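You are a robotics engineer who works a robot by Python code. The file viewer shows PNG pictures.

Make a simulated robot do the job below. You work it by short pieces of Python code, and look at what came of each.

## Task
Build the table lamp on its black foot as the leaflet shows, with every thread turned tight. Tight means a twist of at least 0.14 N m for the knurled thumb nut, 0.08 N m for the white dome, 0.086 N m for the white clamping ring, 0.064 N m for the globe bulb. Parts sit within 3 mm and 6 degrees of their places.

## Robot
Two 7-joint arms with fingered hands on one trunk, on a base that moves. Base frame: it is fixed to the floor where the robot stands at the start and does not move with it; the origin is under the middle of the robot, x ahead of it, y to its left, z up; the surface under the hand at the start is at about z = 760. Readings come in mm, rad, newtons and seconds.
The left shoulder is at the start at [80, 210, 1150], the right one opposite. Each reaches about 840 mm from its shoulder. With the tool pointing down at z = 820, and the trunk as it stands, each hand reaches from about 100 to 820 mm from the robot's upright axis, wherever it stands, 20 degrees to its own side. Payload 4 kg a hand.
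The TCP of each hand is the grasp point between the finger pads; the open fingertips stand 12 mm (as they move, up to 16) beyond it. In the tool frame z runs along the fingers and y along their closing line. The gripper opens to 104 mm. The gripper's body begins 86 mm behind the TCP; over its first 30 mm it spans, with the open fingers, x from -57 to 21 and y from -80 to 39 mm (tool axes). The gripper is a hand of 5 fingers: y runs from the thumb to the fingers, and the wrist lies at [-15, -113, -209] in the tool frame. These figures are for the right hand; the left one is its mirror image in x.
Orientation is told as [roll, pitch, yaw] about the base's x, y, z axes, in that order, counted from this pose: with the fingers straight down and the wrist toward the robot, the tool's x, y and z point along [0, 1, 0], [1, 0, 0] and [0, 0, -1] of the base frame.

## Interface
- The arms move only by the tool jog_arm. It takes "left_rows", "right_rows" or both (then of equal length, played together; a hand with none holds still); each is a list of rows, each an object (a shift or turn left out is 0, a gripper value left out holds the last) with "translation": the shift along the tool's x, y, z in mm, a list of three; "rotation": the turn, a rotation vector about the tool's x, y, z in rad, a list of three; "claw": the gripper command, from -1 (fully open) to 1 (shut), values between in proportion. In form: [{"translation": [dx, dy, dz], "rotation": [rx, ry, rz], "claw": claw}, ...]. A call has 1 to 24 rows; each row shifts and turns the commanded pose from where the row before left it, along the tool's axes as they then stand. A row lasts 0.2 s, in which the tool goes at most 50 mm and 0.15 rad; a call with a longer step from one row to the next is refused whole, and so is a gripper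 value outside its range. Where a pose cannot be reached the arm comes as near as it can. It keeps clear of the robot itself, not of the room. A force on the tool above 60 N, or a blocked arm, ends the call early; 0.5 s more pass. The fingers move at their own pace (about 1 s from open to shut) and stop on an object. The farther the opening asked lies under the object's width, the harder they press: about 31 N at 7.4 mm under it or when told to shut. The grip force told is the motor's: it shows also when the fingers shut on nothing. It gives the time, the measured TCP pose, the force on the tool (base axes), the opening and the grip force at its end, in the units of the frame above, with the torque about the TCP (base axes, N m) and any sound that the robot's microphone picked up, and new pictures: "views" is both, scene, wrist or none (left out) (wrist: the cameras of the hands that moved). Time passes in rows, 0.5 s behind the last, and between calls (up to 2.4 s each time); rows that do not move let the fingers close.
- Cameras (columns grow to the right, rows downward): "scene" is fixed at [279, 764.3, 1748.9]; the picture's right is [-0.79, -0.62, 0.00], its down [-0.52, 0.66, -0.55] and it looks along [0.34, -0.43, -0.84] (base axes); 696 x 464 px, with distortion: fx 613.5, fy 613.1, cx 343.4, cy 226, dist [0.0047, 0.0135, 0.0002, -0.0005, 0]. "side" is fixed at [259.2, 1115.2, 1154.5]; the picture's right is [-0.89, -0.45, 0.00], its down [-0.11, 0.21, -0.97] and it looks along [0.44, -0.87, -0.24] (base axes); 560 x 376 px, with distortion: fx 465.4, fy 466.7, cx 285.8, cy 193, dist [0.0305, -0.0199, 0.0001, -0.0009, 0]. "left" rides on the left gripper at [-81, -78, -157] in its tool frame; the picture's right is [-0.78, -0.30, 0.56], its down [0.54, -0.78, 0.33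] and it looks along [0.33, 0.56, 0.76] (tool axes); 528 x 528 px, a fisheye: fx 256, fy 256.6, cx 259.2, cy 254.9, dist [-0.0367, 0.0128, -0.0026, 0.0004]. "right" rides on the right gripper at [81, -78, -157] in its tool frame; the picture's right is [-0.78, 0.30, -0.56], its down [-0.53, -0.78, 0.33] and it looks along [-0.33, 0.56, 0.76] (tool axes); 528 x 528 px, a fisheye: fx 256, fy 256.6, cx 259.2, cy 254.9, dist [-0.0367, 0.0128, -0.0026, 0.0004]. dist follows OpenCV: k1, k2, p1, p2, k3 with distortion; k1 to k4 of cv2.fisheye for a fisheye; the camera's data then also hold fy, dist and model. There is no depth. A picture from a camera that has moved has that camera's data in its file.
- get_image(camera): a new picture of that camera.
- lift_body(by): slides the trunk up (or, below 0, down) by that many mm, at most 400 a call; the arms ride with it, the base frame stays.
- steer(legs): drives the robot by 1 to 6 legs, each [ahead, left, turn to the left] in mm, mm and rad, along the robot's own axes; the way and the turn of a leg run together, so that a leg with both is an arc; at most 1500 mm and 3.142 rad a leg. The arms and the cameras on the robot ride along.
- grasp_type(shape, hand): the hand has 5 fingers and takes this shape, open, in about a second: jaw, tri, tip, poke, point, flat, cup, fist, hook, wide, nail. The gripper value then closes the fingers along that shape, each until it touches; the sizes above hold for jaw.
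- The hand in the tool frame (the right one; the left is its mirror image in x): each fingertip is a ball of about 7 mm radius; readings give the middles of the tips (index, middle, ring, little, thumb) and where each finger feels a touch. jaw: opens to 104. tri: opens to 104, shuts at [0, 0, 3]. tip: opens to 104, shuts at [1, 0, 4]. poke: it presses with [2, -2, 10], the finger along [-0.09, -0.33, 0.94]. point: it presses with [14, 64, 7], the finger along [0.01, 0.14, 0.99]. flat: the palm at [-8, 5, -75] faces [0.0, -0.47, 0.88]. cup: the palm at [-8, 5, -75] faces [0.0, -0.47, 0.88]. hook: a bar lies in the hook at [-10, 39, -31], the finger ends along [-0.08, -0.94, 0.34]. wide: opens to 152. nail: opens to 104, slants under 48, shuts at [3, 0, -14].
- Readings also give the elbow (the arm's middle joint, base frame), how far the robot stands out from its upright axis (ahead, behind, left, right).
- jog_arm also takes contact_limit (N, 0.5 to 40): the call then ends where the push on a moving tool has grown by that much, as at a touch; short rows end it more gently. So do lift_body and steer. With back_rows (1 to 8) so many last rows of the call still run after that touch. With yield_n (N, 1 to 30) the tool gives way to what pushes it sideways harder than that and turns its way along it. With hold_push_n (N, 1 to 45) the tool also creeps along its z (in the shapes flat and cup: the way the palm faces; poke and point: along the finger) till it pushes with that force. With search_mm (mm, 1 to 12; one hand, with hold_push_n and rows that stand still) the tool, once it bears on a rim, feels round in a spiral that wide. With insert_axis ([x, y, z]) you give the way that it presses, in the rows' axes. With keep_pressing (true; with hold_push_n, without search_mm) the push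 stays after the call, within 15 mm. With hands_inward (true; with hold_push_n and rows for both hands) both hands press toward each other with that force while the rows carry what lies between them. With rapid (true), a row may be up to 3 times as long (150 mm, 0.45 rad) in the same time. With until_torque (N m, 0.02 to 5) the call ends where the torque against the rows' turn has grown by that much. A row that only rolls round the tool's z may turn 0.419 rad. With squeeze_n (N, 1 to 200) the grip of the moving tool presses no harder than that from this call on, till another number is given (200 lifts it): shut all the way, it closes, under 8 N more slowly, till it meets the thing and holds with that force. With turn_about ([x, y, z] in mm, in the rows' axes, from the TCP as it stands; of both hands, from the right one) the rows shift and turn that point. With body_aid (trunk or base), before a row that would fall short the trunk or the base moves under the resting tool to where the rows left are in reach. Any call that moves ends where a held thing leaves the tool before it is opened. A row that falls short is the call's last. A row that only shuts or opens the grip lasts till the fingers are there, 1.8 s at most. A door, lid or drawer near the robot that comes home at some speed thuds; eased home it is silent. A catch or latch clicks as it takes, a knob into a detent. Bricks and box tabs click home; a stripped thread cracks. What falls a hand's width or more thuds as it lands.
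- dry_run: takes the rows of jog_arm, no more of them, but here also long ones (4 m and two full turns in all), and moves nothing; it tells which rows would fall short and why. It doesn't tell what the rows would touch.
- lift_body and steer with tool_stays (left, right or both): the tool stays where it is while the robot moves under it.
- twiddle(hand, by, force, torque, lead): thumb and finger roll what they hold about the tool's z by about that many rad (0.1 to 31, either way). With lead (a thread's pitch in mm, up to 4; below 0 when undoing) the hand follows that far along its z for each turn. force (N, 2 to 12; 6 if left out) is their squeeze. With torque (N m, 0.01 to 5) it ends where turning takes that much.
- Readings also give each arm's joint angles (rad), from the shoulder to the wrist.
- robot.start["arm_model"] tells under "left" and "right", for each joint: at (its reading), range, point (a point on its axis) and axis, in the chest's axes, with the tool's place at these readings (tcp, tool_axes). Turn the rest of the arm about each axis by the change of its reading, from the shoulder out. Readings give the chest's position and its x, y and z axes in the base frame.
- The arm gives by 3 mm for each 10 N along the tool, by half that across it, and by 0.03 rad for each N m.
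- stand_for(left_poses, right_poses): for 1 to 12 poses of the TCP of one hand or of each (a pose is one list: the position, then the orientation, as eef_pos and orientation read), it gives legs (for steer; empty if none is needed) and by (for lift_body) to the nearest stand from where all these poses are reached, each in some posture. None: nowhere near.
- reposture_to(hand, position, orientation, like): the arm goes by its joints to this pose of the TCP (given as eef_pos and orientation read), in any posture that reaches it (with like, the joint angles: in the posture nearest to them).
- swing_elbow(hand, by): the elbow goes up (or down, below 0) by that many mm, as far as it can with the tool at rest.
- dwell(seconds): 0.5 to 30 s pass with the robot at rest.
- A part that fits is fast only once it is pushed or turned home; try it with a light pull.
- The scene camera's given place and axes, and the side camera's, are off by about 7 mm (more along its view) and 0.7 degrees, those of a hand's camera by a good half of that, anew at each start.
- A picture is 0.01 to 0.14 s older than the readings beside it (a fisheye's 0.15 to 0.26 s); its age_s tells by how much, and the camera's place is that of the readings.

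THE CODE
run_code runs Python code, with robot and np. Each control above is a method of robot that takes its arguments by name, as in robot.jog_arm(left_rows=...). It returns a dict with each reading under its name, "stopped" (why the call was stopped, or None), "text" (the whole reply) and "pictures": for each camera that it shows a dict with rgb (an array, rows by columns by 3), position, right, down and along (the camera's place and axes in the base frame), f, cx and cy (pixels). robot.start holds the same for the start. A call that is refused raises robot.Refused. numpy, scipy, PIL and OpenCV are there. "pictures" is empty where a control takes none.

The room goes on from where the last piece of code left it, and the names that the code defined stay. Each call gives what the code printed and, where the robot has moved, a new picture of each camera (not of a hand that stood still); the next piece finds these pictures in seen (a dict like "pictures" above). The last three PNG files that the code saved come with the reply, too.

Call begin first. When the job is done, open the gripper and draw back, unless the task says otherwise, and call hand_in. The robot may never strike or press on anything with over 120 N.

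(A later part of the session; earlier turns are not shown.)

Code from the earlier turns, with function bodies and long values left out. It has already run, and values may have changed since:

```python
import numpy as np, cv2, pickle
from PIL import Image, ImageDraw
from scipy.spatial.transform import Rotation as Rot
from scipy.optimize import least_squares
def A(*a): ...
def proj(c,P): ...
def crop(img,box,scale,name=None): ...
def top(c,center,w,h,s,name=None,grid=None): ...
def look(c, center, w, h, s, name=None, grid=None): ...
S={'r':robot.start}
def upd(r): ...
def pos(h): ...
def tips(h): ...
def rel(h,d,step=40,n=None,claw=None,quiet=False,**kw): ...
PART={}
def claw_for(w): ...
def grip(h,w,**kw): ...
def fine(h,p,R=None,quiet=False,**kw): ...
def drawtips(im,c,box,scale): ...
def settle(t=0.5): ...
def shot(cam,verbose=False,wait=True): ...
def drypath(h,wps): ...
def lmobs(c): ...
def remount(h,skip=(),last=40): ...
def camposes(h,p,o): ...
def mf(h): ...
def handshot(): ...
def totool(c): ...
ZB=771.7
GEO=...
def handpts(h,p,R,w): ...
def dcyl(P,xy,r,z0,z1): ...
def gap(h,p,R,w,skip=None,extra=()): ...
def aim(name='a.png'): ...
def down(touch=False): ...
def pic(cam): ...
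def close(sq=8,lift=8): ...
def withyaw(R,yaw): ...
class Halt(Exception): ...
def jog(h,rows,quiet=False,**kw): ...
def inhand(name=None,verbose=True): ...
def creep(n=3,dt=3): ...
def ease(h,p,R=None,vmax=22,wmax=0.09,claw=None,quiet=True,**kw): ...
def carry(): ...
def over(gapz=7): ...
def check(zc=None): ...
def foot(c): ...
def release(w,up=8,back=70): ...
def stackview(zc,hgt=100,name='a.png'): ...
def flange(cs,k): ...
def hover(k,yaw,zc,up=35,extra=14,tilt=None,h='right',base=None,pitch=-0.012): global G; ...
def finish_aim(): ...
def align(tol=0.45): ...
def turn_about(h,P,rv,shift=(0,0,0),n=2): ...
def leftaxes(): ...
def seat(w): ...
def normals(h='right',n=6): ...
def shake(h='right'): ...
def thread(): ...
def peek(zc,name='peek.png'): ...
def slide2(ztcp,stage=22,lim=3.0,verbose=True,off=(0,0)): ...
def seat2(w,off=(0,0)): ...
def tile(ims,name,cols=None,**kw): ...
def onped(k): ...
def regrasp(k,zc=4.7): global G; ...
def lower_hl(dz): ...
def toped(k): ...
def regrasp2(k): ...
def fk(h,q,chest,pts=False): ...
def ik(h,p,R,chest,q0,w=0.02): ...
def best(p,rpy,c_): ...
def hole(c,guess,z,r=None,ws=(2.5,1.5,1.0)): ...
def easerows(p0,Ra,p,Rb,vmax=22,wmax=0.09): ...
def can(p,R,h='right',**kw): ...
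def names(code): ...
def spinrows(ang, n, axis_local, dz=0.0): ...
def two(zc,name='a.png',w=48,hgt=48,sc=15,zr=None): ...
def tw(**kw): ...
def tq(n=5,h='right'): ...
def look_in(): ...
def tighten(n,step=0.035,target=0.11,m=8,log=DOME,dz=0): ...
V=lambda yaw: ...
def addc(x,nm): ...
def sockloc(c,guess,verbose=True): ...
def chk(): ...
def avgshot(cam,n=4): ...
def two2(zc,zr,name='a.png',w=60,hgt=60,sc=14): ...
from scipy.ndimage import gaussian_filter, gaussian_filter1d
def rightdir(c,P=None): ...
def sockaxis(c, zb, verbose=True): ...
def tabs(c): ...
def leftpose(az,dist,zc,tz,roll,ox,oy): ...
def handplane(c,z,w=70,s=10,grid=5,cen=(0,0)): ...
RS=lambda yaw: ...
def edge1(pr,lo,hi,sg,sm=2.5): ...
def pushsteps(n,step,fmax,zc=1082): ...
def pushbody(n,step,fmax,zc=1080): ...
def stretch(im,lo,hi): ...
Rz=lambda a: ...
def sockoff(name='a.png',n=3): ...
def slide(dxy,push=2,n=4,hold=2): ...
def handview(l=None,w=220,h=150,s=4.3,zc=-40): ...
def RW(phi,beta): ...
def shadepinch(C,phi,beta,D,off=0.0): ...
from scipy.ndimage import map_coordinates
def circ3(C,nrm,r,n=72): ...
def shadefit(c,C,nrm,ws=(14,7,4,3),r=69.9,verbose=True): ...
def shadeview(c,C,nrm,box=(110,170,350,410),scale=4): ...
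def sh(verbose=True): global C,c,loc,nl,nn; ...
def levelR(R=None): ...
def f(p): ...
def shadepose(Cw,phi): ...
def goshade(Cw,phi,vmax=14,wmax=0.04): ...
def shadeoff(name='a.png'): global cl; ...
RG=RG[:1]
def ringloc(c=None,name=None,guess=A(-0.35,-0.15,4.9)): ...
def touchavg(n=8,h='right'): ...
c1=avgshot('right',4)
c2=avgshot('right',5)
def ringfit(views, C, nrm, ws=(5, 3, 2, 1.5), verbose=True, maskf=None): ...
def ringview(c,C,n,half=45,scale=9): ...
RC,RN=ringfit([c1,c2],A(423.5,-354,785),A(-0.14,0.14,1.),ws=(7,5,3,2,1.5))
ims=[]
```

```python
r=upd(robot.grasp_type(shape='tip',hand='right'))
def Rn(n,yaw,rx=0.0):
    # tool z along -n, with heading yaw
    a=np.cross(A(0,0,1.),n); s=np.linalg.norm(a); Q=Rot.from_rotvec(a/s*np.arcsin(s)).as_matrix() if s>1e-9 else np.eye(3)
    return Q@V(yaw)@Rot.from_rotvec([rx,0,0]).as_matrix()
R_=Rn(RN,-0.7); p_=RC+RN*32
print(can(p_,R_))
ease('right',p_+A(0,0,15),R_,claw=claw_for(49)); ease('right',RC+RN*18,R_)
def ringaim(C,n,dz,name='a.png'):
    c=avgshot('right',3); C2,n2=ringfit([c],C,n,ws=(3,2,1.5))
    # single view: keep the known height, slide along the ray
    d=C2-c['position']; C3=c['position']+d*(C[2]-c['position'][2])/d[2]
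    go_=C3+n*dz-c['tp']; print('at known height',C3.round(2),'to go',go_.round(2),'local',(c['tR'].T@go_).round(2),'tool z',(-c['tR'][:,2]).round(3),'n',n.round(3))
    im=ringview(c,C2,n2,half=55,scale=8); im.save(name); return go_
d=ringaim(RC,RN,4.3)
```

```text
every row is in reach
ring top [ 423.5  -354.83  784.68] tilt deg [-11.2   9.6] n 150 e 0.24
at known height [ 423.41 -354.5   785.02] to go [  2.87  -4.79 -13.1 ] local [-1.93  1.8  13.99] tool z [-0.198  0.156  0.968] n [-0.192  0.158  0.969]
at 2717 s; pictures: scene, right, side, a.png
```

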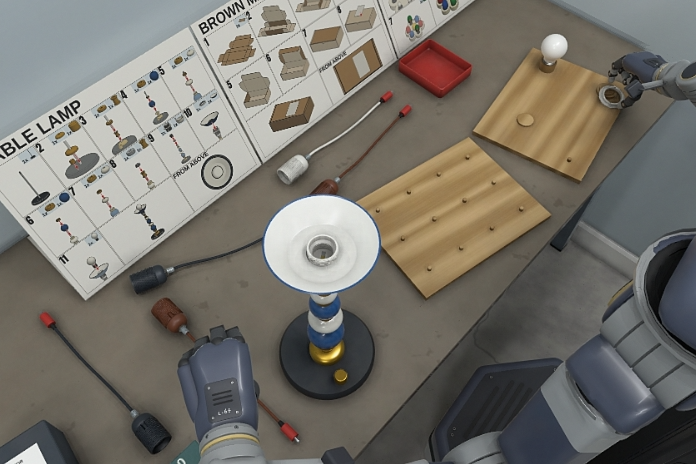

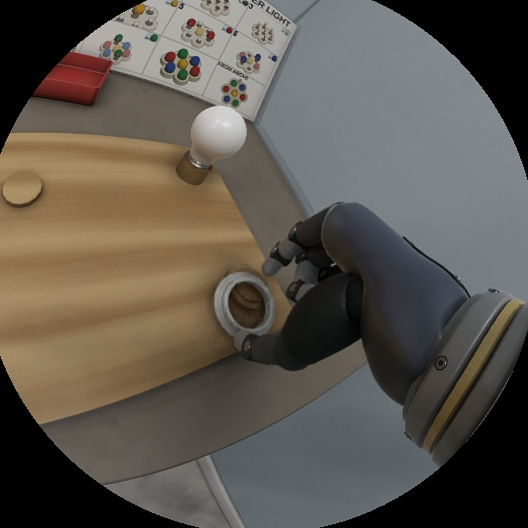

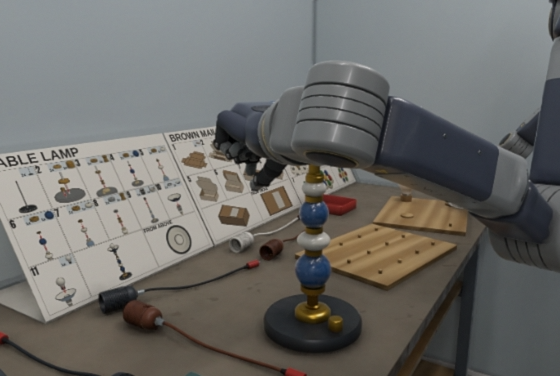

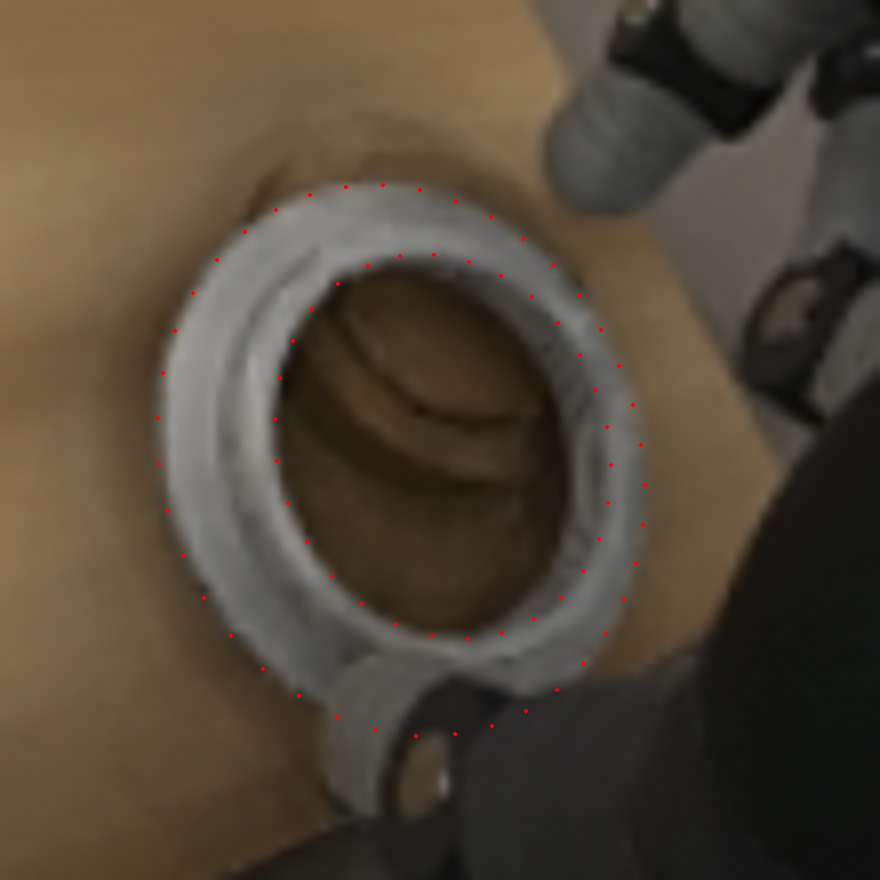

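```python
ease('right',RC+A(0,0,45),V(-0.7))
yl=np.arctan2(-RN[0],RN[1]); print(yl)
for y in (yl,yl-np.pi):
    R_=Rn(RN,y); print(round(y,2),can(RC+RN*25,R_), gap('right',RC+RN*4.3,R_,49,'ring'))
print(S['r']['right_joint angles'],S['r']['right_elbow'])
```

```text
0.8811140624624924
0.88 every row is in reach (np.float64(81.7), 'bulb')
-2.26 every row is in reach (np.float64(87.3), 'shade')
[1.634, 1.597, -2.562, 1.569, 0.093, -0.351, 2.032] [158.6, -297.7, 1291.4]
at 2719 s; pictures: scene, right, side
```

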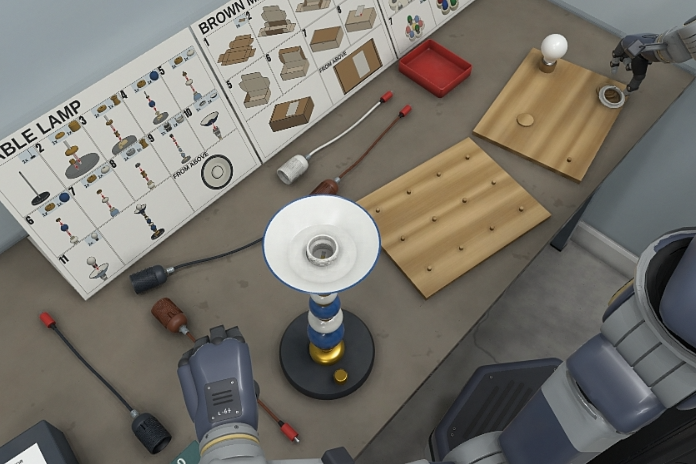

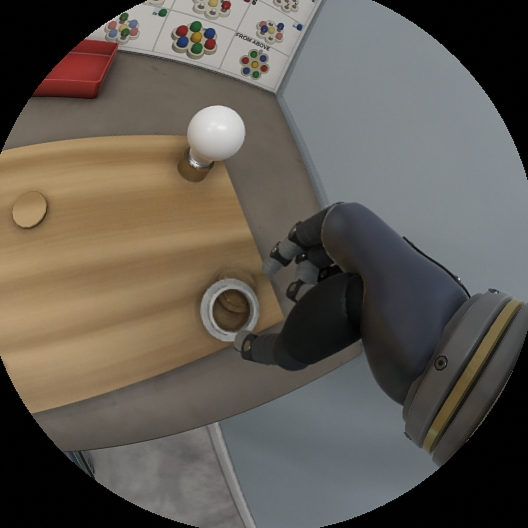

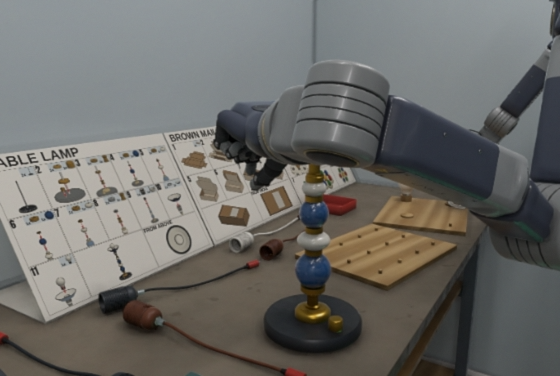

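```python
R_=Rn(RN,yl); r=ease('right',RC+A(0,0,45),V(0.1),wmax=0.11); print(r['right_joint angles'],r['right_elbow'])
r=ease('right',RC+RN*35,R_,wmax=0.11); print(r['right_joint angles'],r['right_elbow'])
r=ease('right',RC+RN*16,R_)
d=ringaim(RC,RN,4.3)
top(c1,A(430,-370,ZB),140,140,6,name='b.png',grid=10);
```

```text
[1.74, 1.491, -2.395, 1.25, -0.288, 0.429, 1.588] [127.8, -289.5, 1256.9]
[1.752, 1.363, -2.243, 1.056, -0.503, 0.867, 0.888] [121.1, -285.3, 1217.2]
ring top [ 425.79 -354.78  783.76] tilt deg [-13.    7.5] n 135 e 0.29
at known height [ 424.52 -354.62  785.02] to go [  5.2   -3.48 -13.94] local [-2.56  0.58 15.05] tool z [-0.194  0.155  0.969] n [-0.192  0.158  0.969]
at 2725 s; pictures: scene, right, side, a.png, b.png
```

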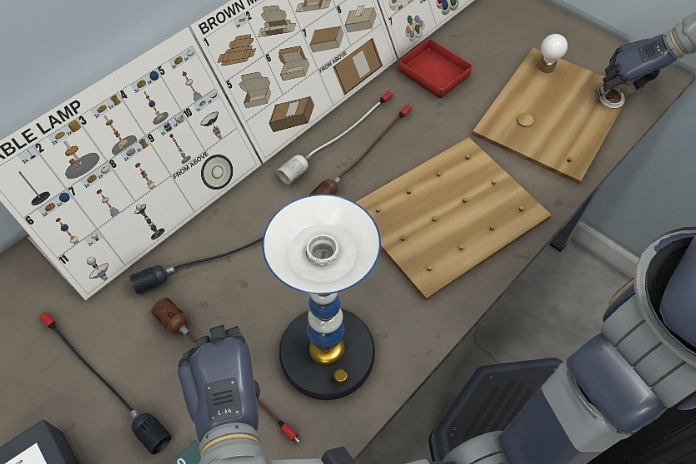

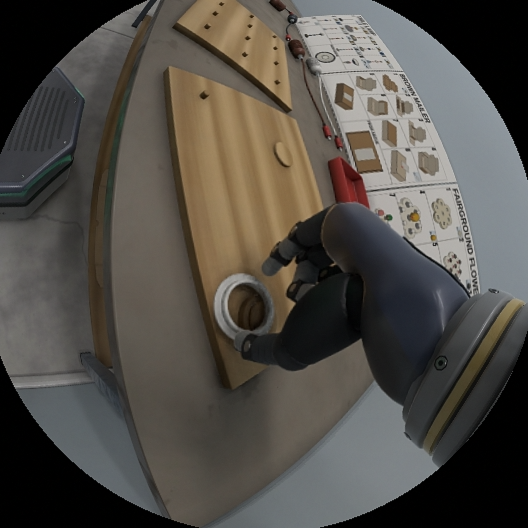

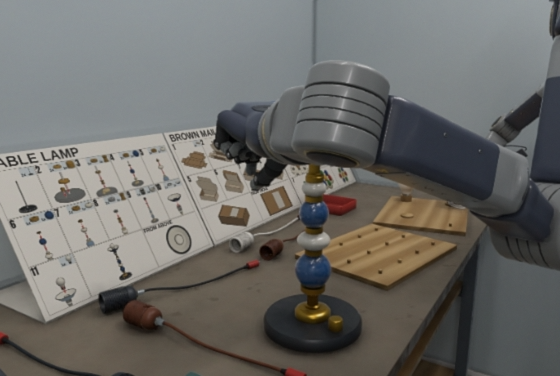

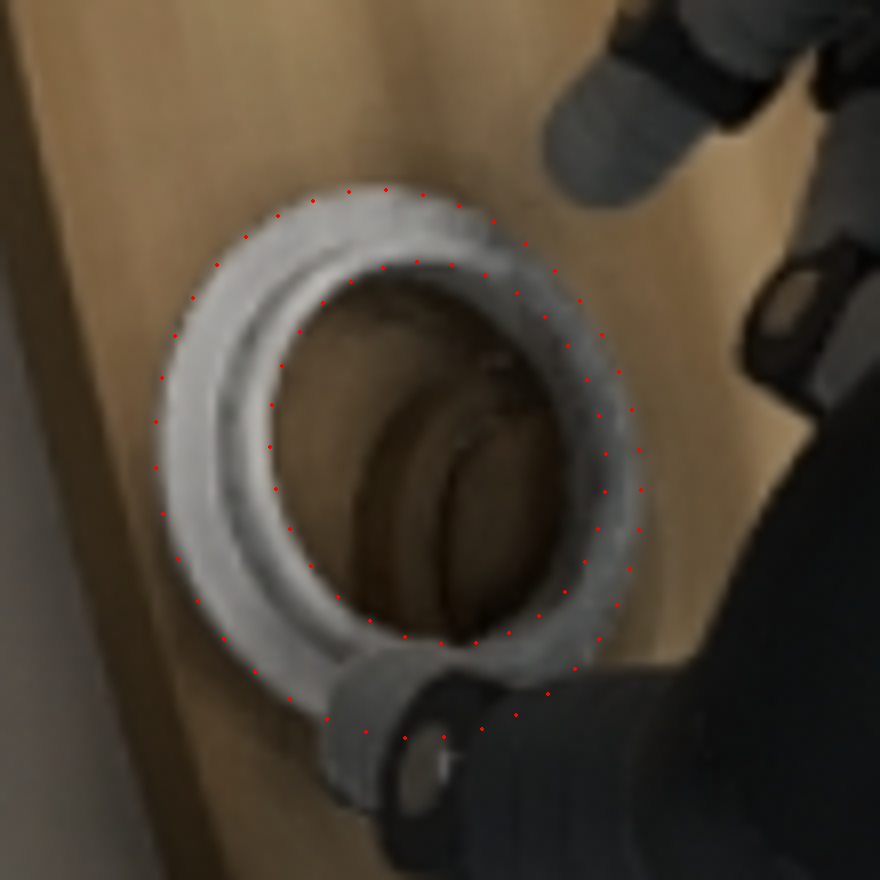

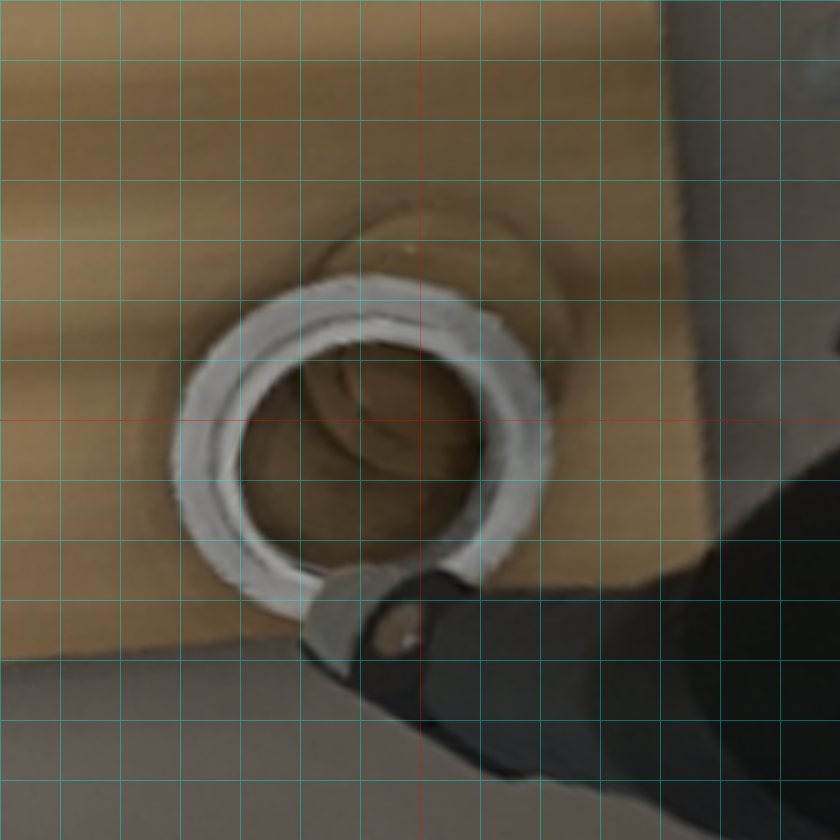

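```python
rel('right',d+RN*6,step=3,quiet=True); d=ringaim(RC,RN,4.3); f0=mf('right')
dl=d-RN*(d@RN); rel('right',dl,n=1,quiet=True)
r=rel('right',RN*(d@RN-2),step=0.6,contact_limit=1.0); print(mf('right')-f0,S['r'].get('right_touch'))
d=ringaim(RC,RN,4.3)
```

```text
ring top [ 425.08 -354.63  783.63] tilt deg [-11.8   6.8] n 112 e 0.31
at known height [ 423.65 -354.48  785.02] to go [-0.06  0.2  -4.8 ] local [1.36 0.1  4.61] tool z [-0.194  0.156  0.969] n [-0.192  0.158  0.969]
right t 2730.6 pos [424.1, -353.3, 789.9] rpy [-0.251, -0.004, 0.881] F [0.4, -0.8, 1.8] T [0.02, 0.0, 0.01] open 48.6 grip 0.1 stop stopped in row 10 (right hand): the force on the tool changed by as much as was asked; the commanded pose now lies on the row's line, as far along as the tool got
    {'right_touch': [[-0.6, 27.8, 9.2], None, None, None, [-0.5, -30.0, 10.2]], "right joints allow a turn about the tool's z of": [0.698, -3.84], 'stopped in row 10 (right hand)': "the force on the tool changed by as much as was asked; the commanded pose now lies on the row's line, as far along as the tool got"}
[0.04 0.4  0.97] [[0.6, 27.2, 8.6], None, None, None, [0.5, -29.4, 9.5]]
ring top [ 426.09 -355.06  783.33] tilt deg [-14.9   6. ] n 104 e 0.28
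at known height [ 424.29 -354.86  785.02] to go [ 0.94 -1.04 -0.94] local [-1.11 -0.21  1.25] tool z [-0.193  0.156  0.969] n [-0.192  0.158  0.969]
at 2732 s; pictures: scene, right, side, a.png
```

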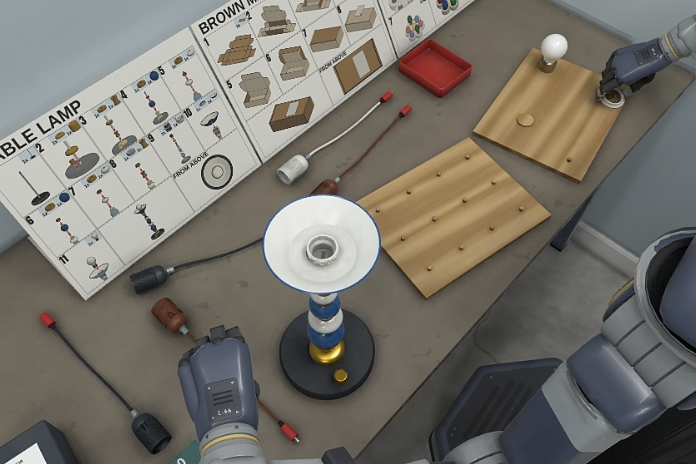

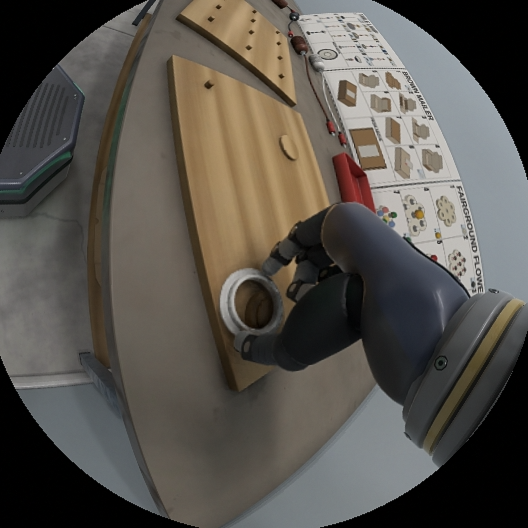

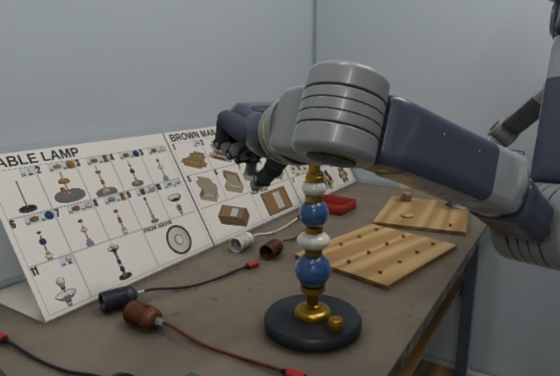

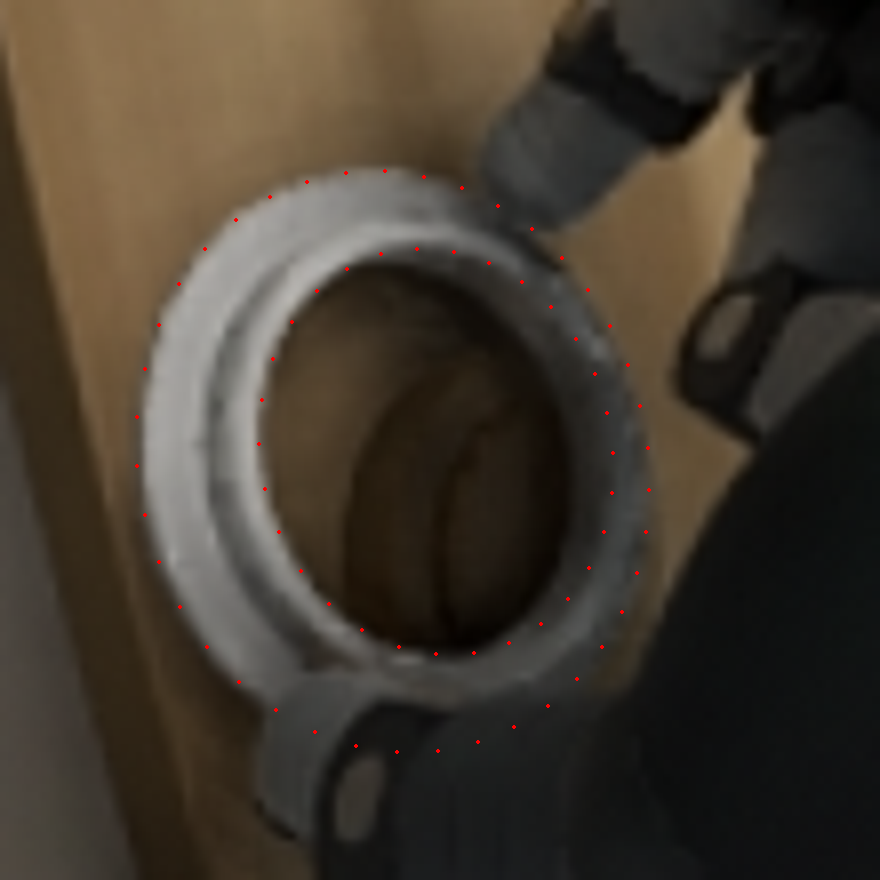

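```python
r=jog('right',[{'claw':1},{}],squeeze_n=4,hold_push_n=1.5)
if not (36<r['right_opening']<46): raise Halt('opening')
p0=pos('right')
r=ease('right',p0+A(0,0,11),Rn(RN,yl),vmax=8,quiet=False)
r=ease('right',[442.2,-368.4,798.5],V(yl),vmax=10,wmax=0.08,quiet=False)
c=shot('right'); g=c['tp']+c['tR']@A(0,-0.8,4.6); C2,n2=ringfit([c],g,A(0,0,1.),ws=(4,3,2,1.5)); dd=C2-c['position']; C3=c['position']+dd*(g[2]-c['position'][2])/dd[2]
print(C3,c['tp']); ringview(c,C2,n2,half=55,scale=8).save('a.png')
```

```text
right t 2732.9 pos [424.2, -353.3, 790.8] rpy [-0.254, -0.005, 0.878] F [-1.8, -0.4, 2.6] T [-0.01, 0.03, -0.01] open 40.5 grip 3.7 stop None
    {'left_mean force': [-0.25, 0.13, 0.04], 'right_mean force': [-0.94, -0.37, 2.09], 'right_touch': [[-0.3, 22.9, 6.7], None, None, None, [1.2, -24.7, 5.3]], "right joints allow a turn about the tool's z of": [0.698, -3.665]}
right t 2734.1 pos [424.4, -353.6, 800.7] rpy [-0.251, -0.004, 0.88] F [-0.2, 0.1, -0.1] T [0.01, -0.02, 0.0] open 40.2 grip 3.8 stop None
    {'right_touch': [[-0.7, 22.0, 5.5], None, None, None, [-0.1, -22.6, 4.9]], "right joints allow a turn about the tool's z of": [0.698, -3.84]}
right t 2735.4 pos [441.4, -368.9, 798.5] rpy [-0.002, -0.003, 0.887] F [0.1, 0.2, -0.5] T [0.02, 0.01, -0.01] open 40.6 grip 4.3 stop None
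    {'right_touch': [[-1.4, 21.6, 5.3], None, None, None, [-0.1, -23.5, 4.8]], "right joints allow a turn about the tool's z of": [4.363, -0.349]}
ring top [ 445.04 -367.69  788.51] tilt deg [-1.3 -3.3] n 128 e 0.28
[ 441.169 -368.008  793.921] [ 441.48  -367.853  798.523]
at 2736 s; pictures: scene, right, side, a.png
```

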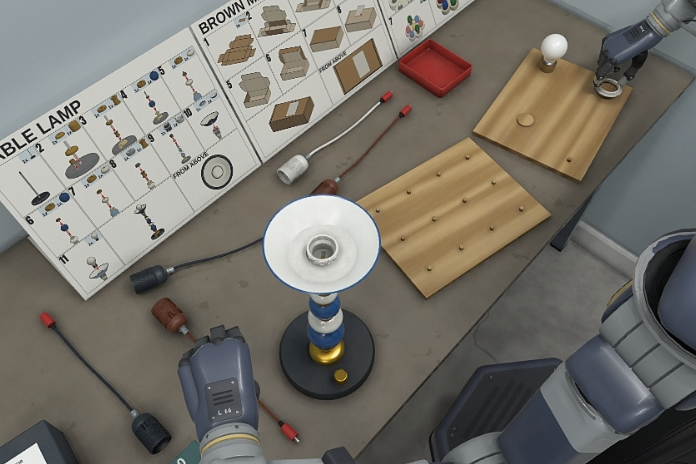

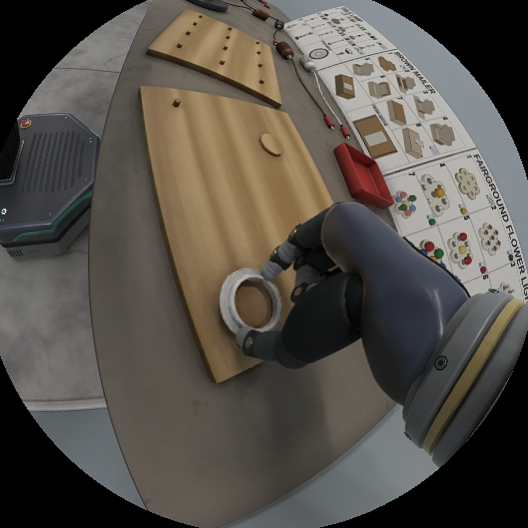

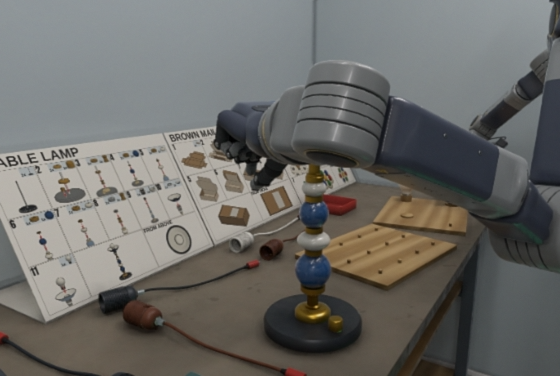

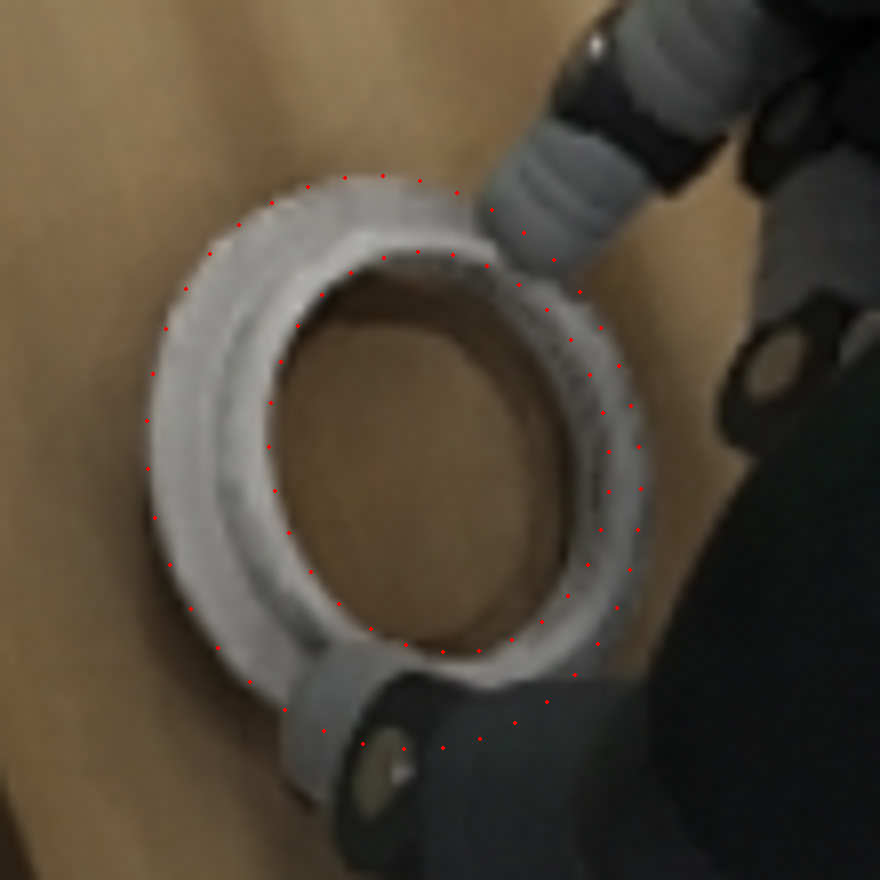

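```python
r=rel('right',[0.8,-0.4,-9],step=1.0,contact_limit=1.5); print(pos('right'))
grip('right',68,quiet=True); rel('right',[0,0,8],step=3,quiet=True)
c=avgshot('right',4); C2,n2=ringfit([c],A(442.2,-368.5,786.7),A(0,0,1.),ws=(4,3,2,1.5)); x,e=hole(c,PART['ring'],786.7); print(x,c['tp'],c['tips'][[0,4]])
ringview(c,C2,n2,half=60,scale=8).save('a.png')
```

```text
right t 2738.3 pos [441.8, -368.4, 790.6] rpy [0.0, -0.001, 0.887] F [0.3, -0.4, 1.5] T [0.0, -0.03, -0.02] open 40.5 grip 3.8 stop stopped in row 9 (right hand): the force on the tool changed by as much as was asked; the commanded pose now lies on the row's line, as far along as the tool got
    {'right_touch': [[-1.8, 22.2, 4.6], None, None, None, [0.6, -24.4, 6.2]], "right joints allow a turn about the tool's z of": [4.363, -0.349], 'stopped in row 9 (right hand)': "the force on the tool changed by as much as was asked; the commanded pose now lies on the row's line, as far along as the tool got"}
[ 441.8 -368.4  790.6]
ring top [ 443.4  -367.97  785.88] tilt deg [-0.5  0.9] n 163 e 0.26
[ 442.389 -368.129  786.7     19.482] [ 442.69  -368.173  799.528] [[ -1.   41.    4.4]
 [  0.1 -41.8   3.1]]
at 2741 s; pictures: scene, right, side, a.png
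```

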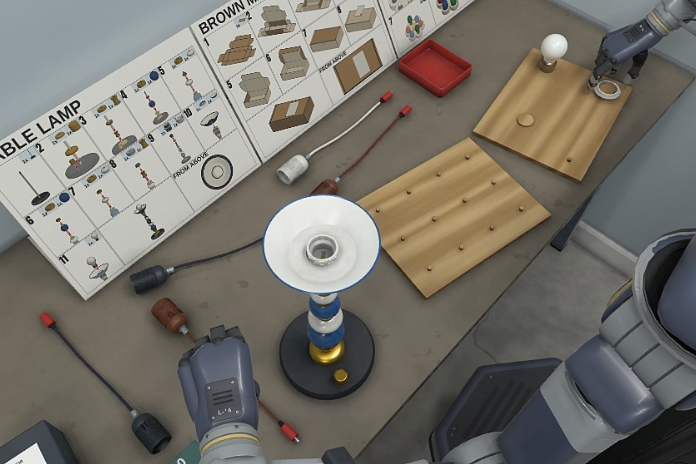

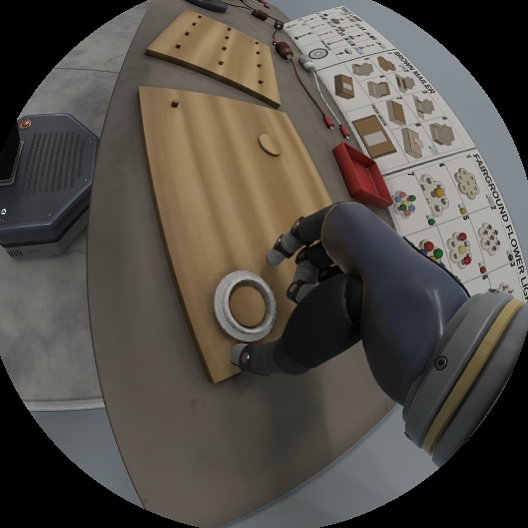

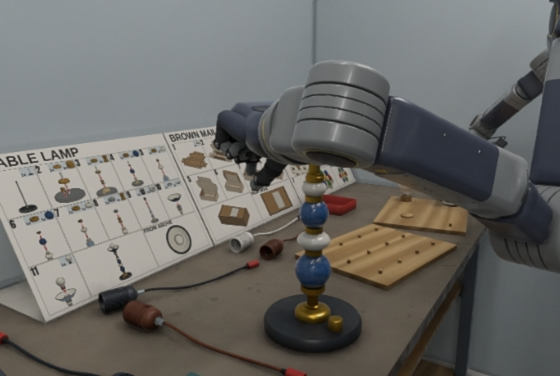

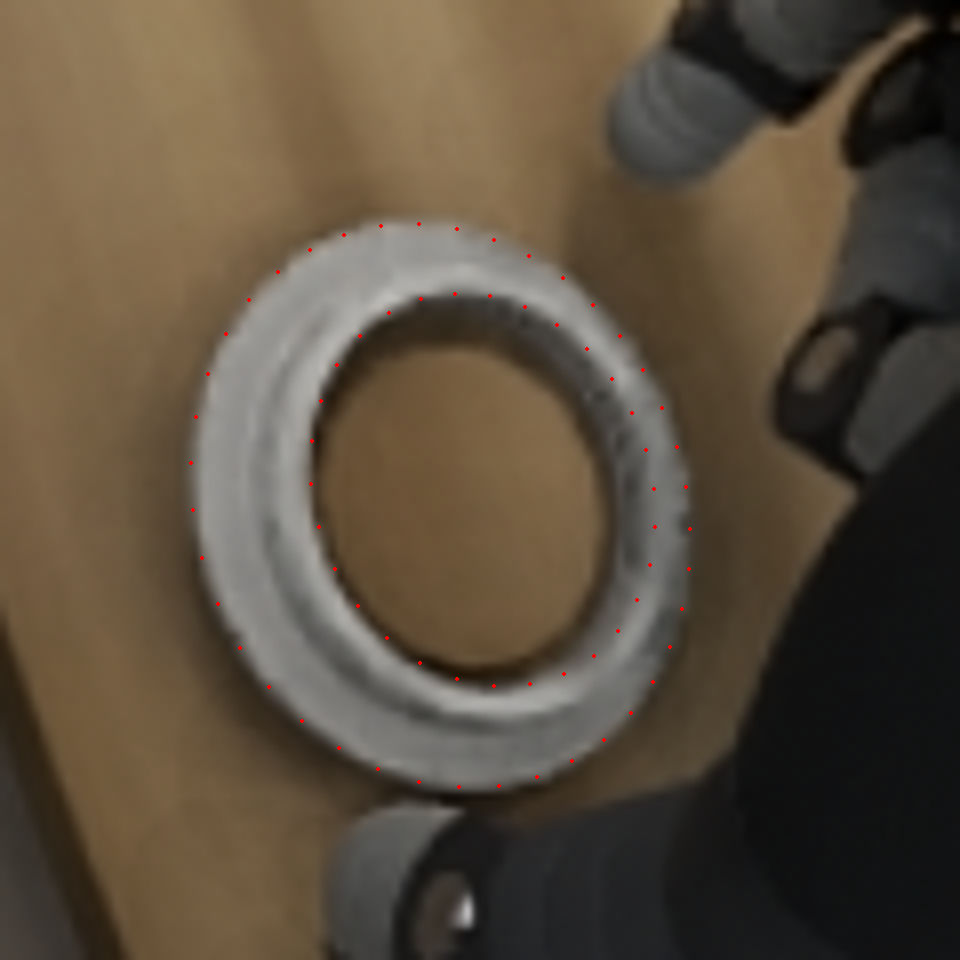

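```python
PART['ring']=A(442.3,-368.2,786.7,19.44)
R_=V(0.0)@Rot.from_rotvec([0.012,0,0]).as_matrix()
ease('right',[442.3,-368.2,806],R_,claw=claw_for(63)); ease('right',[442.3,-368.2,794],R_)
G={'k':'ring','R':R_,'zc':8.6,'h':'right','ztop':786.7,'hh':15,'hr':19.44}; GEO['ring']=(28.65,15,'c')
c=aim(); d=G['d']; print(c['tips'][[0,4]], (c['tips'][[0,4]]@c['tR'].T+c['tp']).round(1))
rel('right',[d[0],d[1],-3],step=1.5,quiet=True); c=aim(); d=G['d']; f0=mf('right')
rel('right',[d[0],d[1],0],n=1,quiet=True)
r=rel('right',[0,0,d[2]-3],step=0.6,contact_limit=1.5); print(pos('right'),mf('right')-f0,S['r'].get('right_touch'))
c=aim(); print(c['tp'],(c['tips'][[0,4]]@c['tR'].T+c['tp']).round(1))
```

```text
refine n 60 table 1 e [ 0.637  0.347  0.292 -1.058 -0.285  2.615] sd [0.26  0.478 0.474]
hole [ 441.632 -368.441  786.7     19.42 ] 0.14 vs [ 442.3 -368.2  786.7] to go [ 0.055 -1.177 -9.914] rot err [-0.002  0.003 -0.002]
[[  0.   38.2   4. ]
 [  0.6 -41.    3. ]] [[ 479.8 -367.2  789.2]
 [ 400.6 -366.7  790.6]]
refine n 60 table 1 e [ 0.244 -0.162 -0.071 -0.401  1.167  1.03 ] sd [0.258 0.477 0.471]
hole [ 441.495 -368.617  786.7     19.478] 0.13 vs [ 442.3 -368.2  786.7] to go [ 0.025 -0.737 -7.896] rot err [-0.002  0.002 -0.002]
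right t 2752.1 pos [442.1, -369.9, 783.9] rpy [0.001, 0.002, 0.0] F [-0.1, -0.2, -0.2] T [-0.01, 0.02, 0.03] open 62.7 grip 0.1 stop stopped in row 17 (right hand): the force on the tool changed by as much as was asked; the commanded pose now lies on the row's line, as far along as the tool got
    {"right joints allow a turn about the tool's z of": [3.316, -1.222], 'stopped in row 17 (right hand)': "the force on the tool changed by as much as was asked; the commanded pose now lies on the row's line, as far along as the tool got"}
[ 442.1 -369.9  783.9] [-0.07 -0.42  0.17] None
refine n 58 table 1 e [-0.315  0.843 -0.049 -0.526  0.119  2.554] sd [0.271 0.484 0.469]
hole [ 441.507 -368.6    786.7     19.412] 0.2 vs [ 442.3 -368.2  786.7] to go [-0.183  0.283 -0.517] rot err [-0.002  0.002 -0.002]
[ 441.705 -368.889  784.017] [[ 479.9 -368.8  779.8]
 [ 400.7 -368.4  781.2]]
at 2753 s; pictures: scene, right, side, a.png
```

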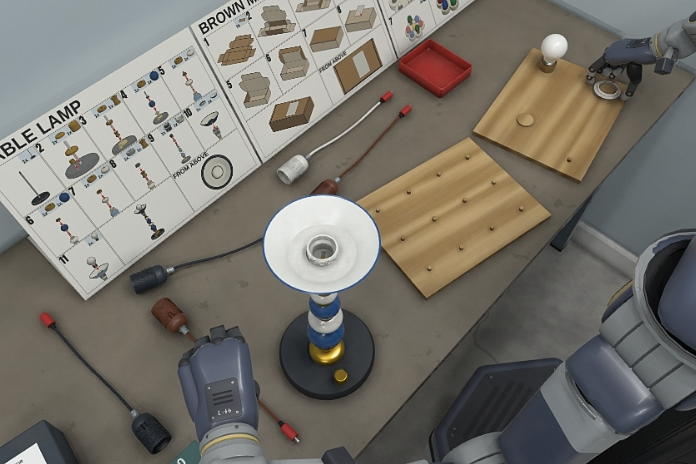

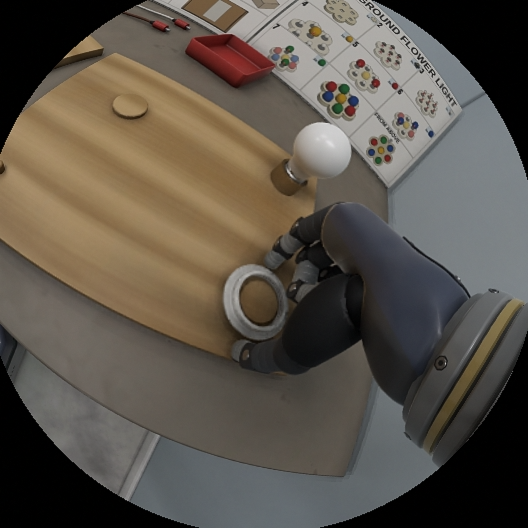

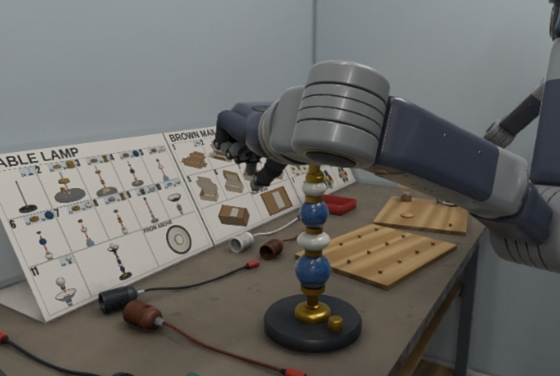

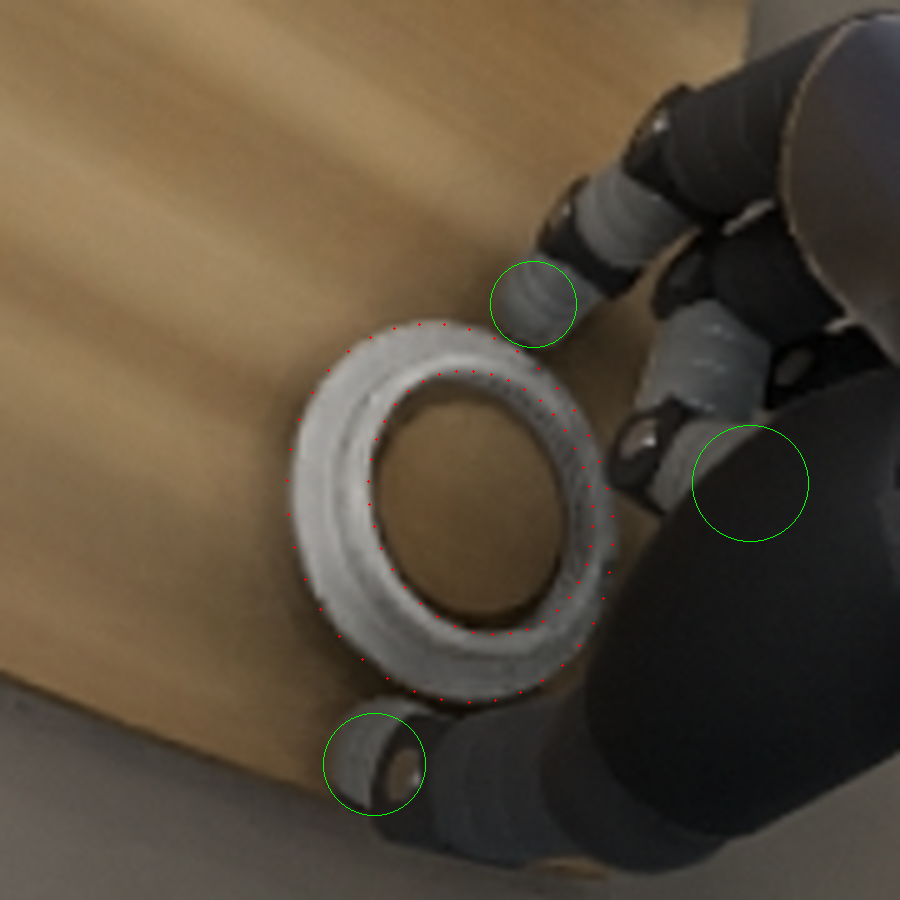

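```python
r=jog('right',[{'rotation':[-0.02,0,0],'translation':[0,0.6,-1.5]},{}],quiet=True); print(r['right_orientation'])
r=rel('right',[0,0,-5],step=0.5,contact_limit=2.0); print(pos('right'),mf('right')-f0,S['r'].get('right_touch'))
c=aim(); print(c['tp'],(c['tips'][[0,4]]@c['tR'].T+c['tp']).round(1))
```

```text
[-0.006, -0.012, -0.001]
right t 2755.6 pos [444.1, -369.5, 784.3] rpy [-0.006, -0.011, 0.0] F [-0.3, -0.4, -0.8] T [0.03, 0.02, 0.0] open 62.7 grip 0.1 stop stopped in row 6 (right hand): the force on the tool changed by as much as was asked; the commanded pose now lies on the row's line, as far along as the tool got
    {"right joints allow a turn about the tool's z of": [3.316, -1.222], 'stopped in row 6 (right hand)': "the force on the tool changed by as much as was asked; the commanded pose now lies on the row's line, as far along as the tool got"}
[ 444.1 -369.5  784.3] [-0.24  0.   -0.1 ] None
refine n 59 table 1 e [ 0.713  0.179  0.701 -0.758 -0.649  1.914] sd [0.266 0.481 0.466]
hole [ 441.541 -368.284  786.7     19.41 ] 0.11 vs [ 442.3 -368.2  786.7] to go [-1.021  0.646 -0.454] rot err [ 0.006  0.019 -0.001]
[ 442.522 -368.912  783.954] [[ 480.8 -368.9  780.4]
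 [ 401.6 -368.4  780.4]]
at 2757 s; pictures: scene, side, a.png
```

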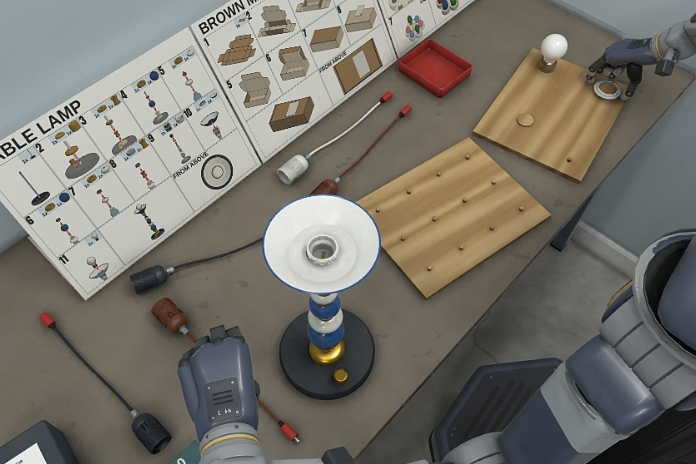

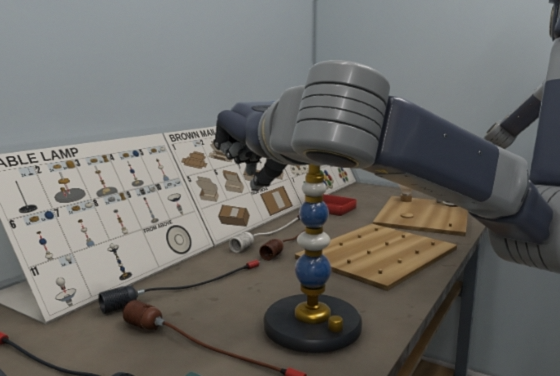

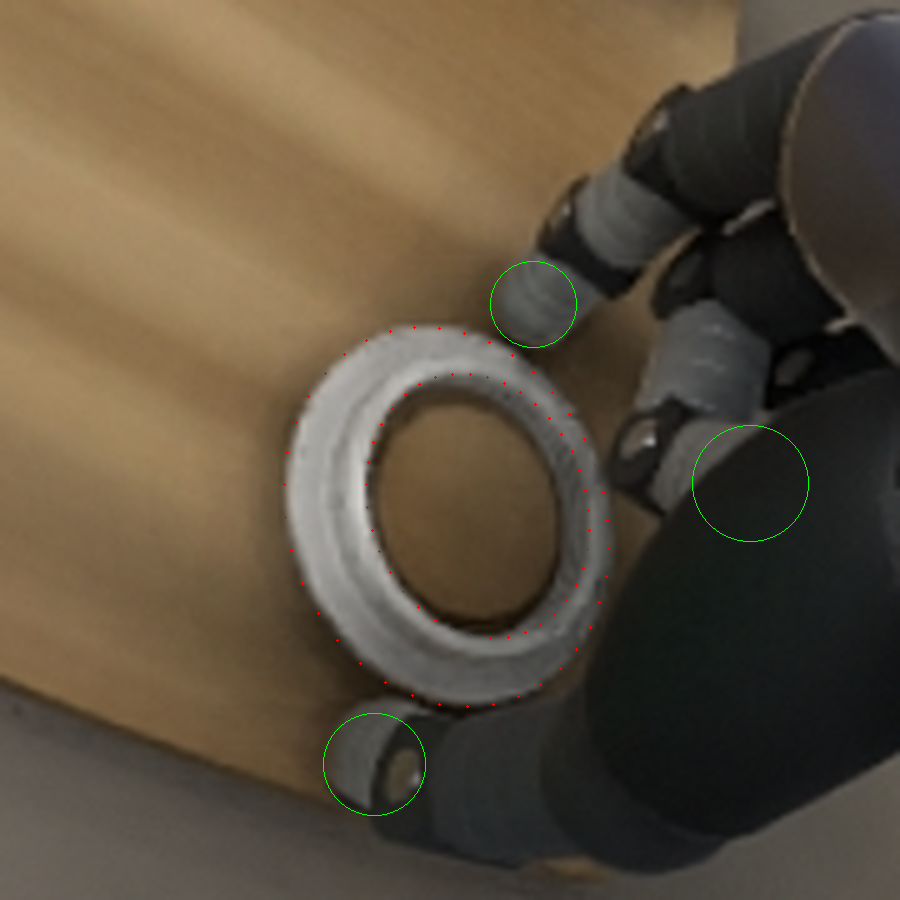

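```python
r=jog('right',[{'claw':1},{}],squeeze_n=5,hold_push_n=1.5); touchavg(4); print(tips('right') if False else '')
c=shot('right'); print(c['tp'],c['tips'][[0,4]])
rel('right',[0,0,3.5],step=1.2,quiet=True); touchavg(6); ca=avgshot('right',4); print(ca['tp'],ca['tips'][[0,4]])
C2,n2=ringfit([ca],A(442,-368.5,789.7),A(0,0,1.),ws=(4,3,2,1.5)); print(ca['tR'].T@(C2-ca['tp']))
ringview(ca,C2,n2,half=60,scale=8).save('a.png')
```

```text
right t 2758.2 pos [444.2, -369.7, 784.1] rpy [-0.007, -0.009, 0.001] F [0.0, -0.8, 1.3] T [-0.01, 0.03, 0.03] open 51.5 grip 4.5 stop None
    {'left_mean force': [0.08, 0.02, 0.21], 'right_mean force': [-0.44, 0.62, 1.99], 'right_touch': [[0.1, 27.5, 5.0], None, None, None, [0.4, -31.5, 5.5]], "right joints allow a turn about the tool's z of": [3.316, -1.222]}
touch [[0.03, 26.85, 4.38], [0.18, -31.5, 5.35]] 4 open 51.5

[ 442.451 -369.056  783.914] [[ -0.1  31.4   4. ]
 [ -0.2 -36.6   3.3]]
touch [[-0.03, 27.1, 4.23], [-1.13, -30.2, 2.93]] 6 open 51.3
[ 442.915 -369.834  787.487] [[  0.2  32.    3.4]
 [ -0.2 -36.6   3.3]]
ring top [ 443.29 -370.59  787.83] tilt deg [0.7 2.7] n 154 e 0.29
[-0.762  0.376 -0.333]
at 2765 s; pictures: scene, right, side, a.png
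```

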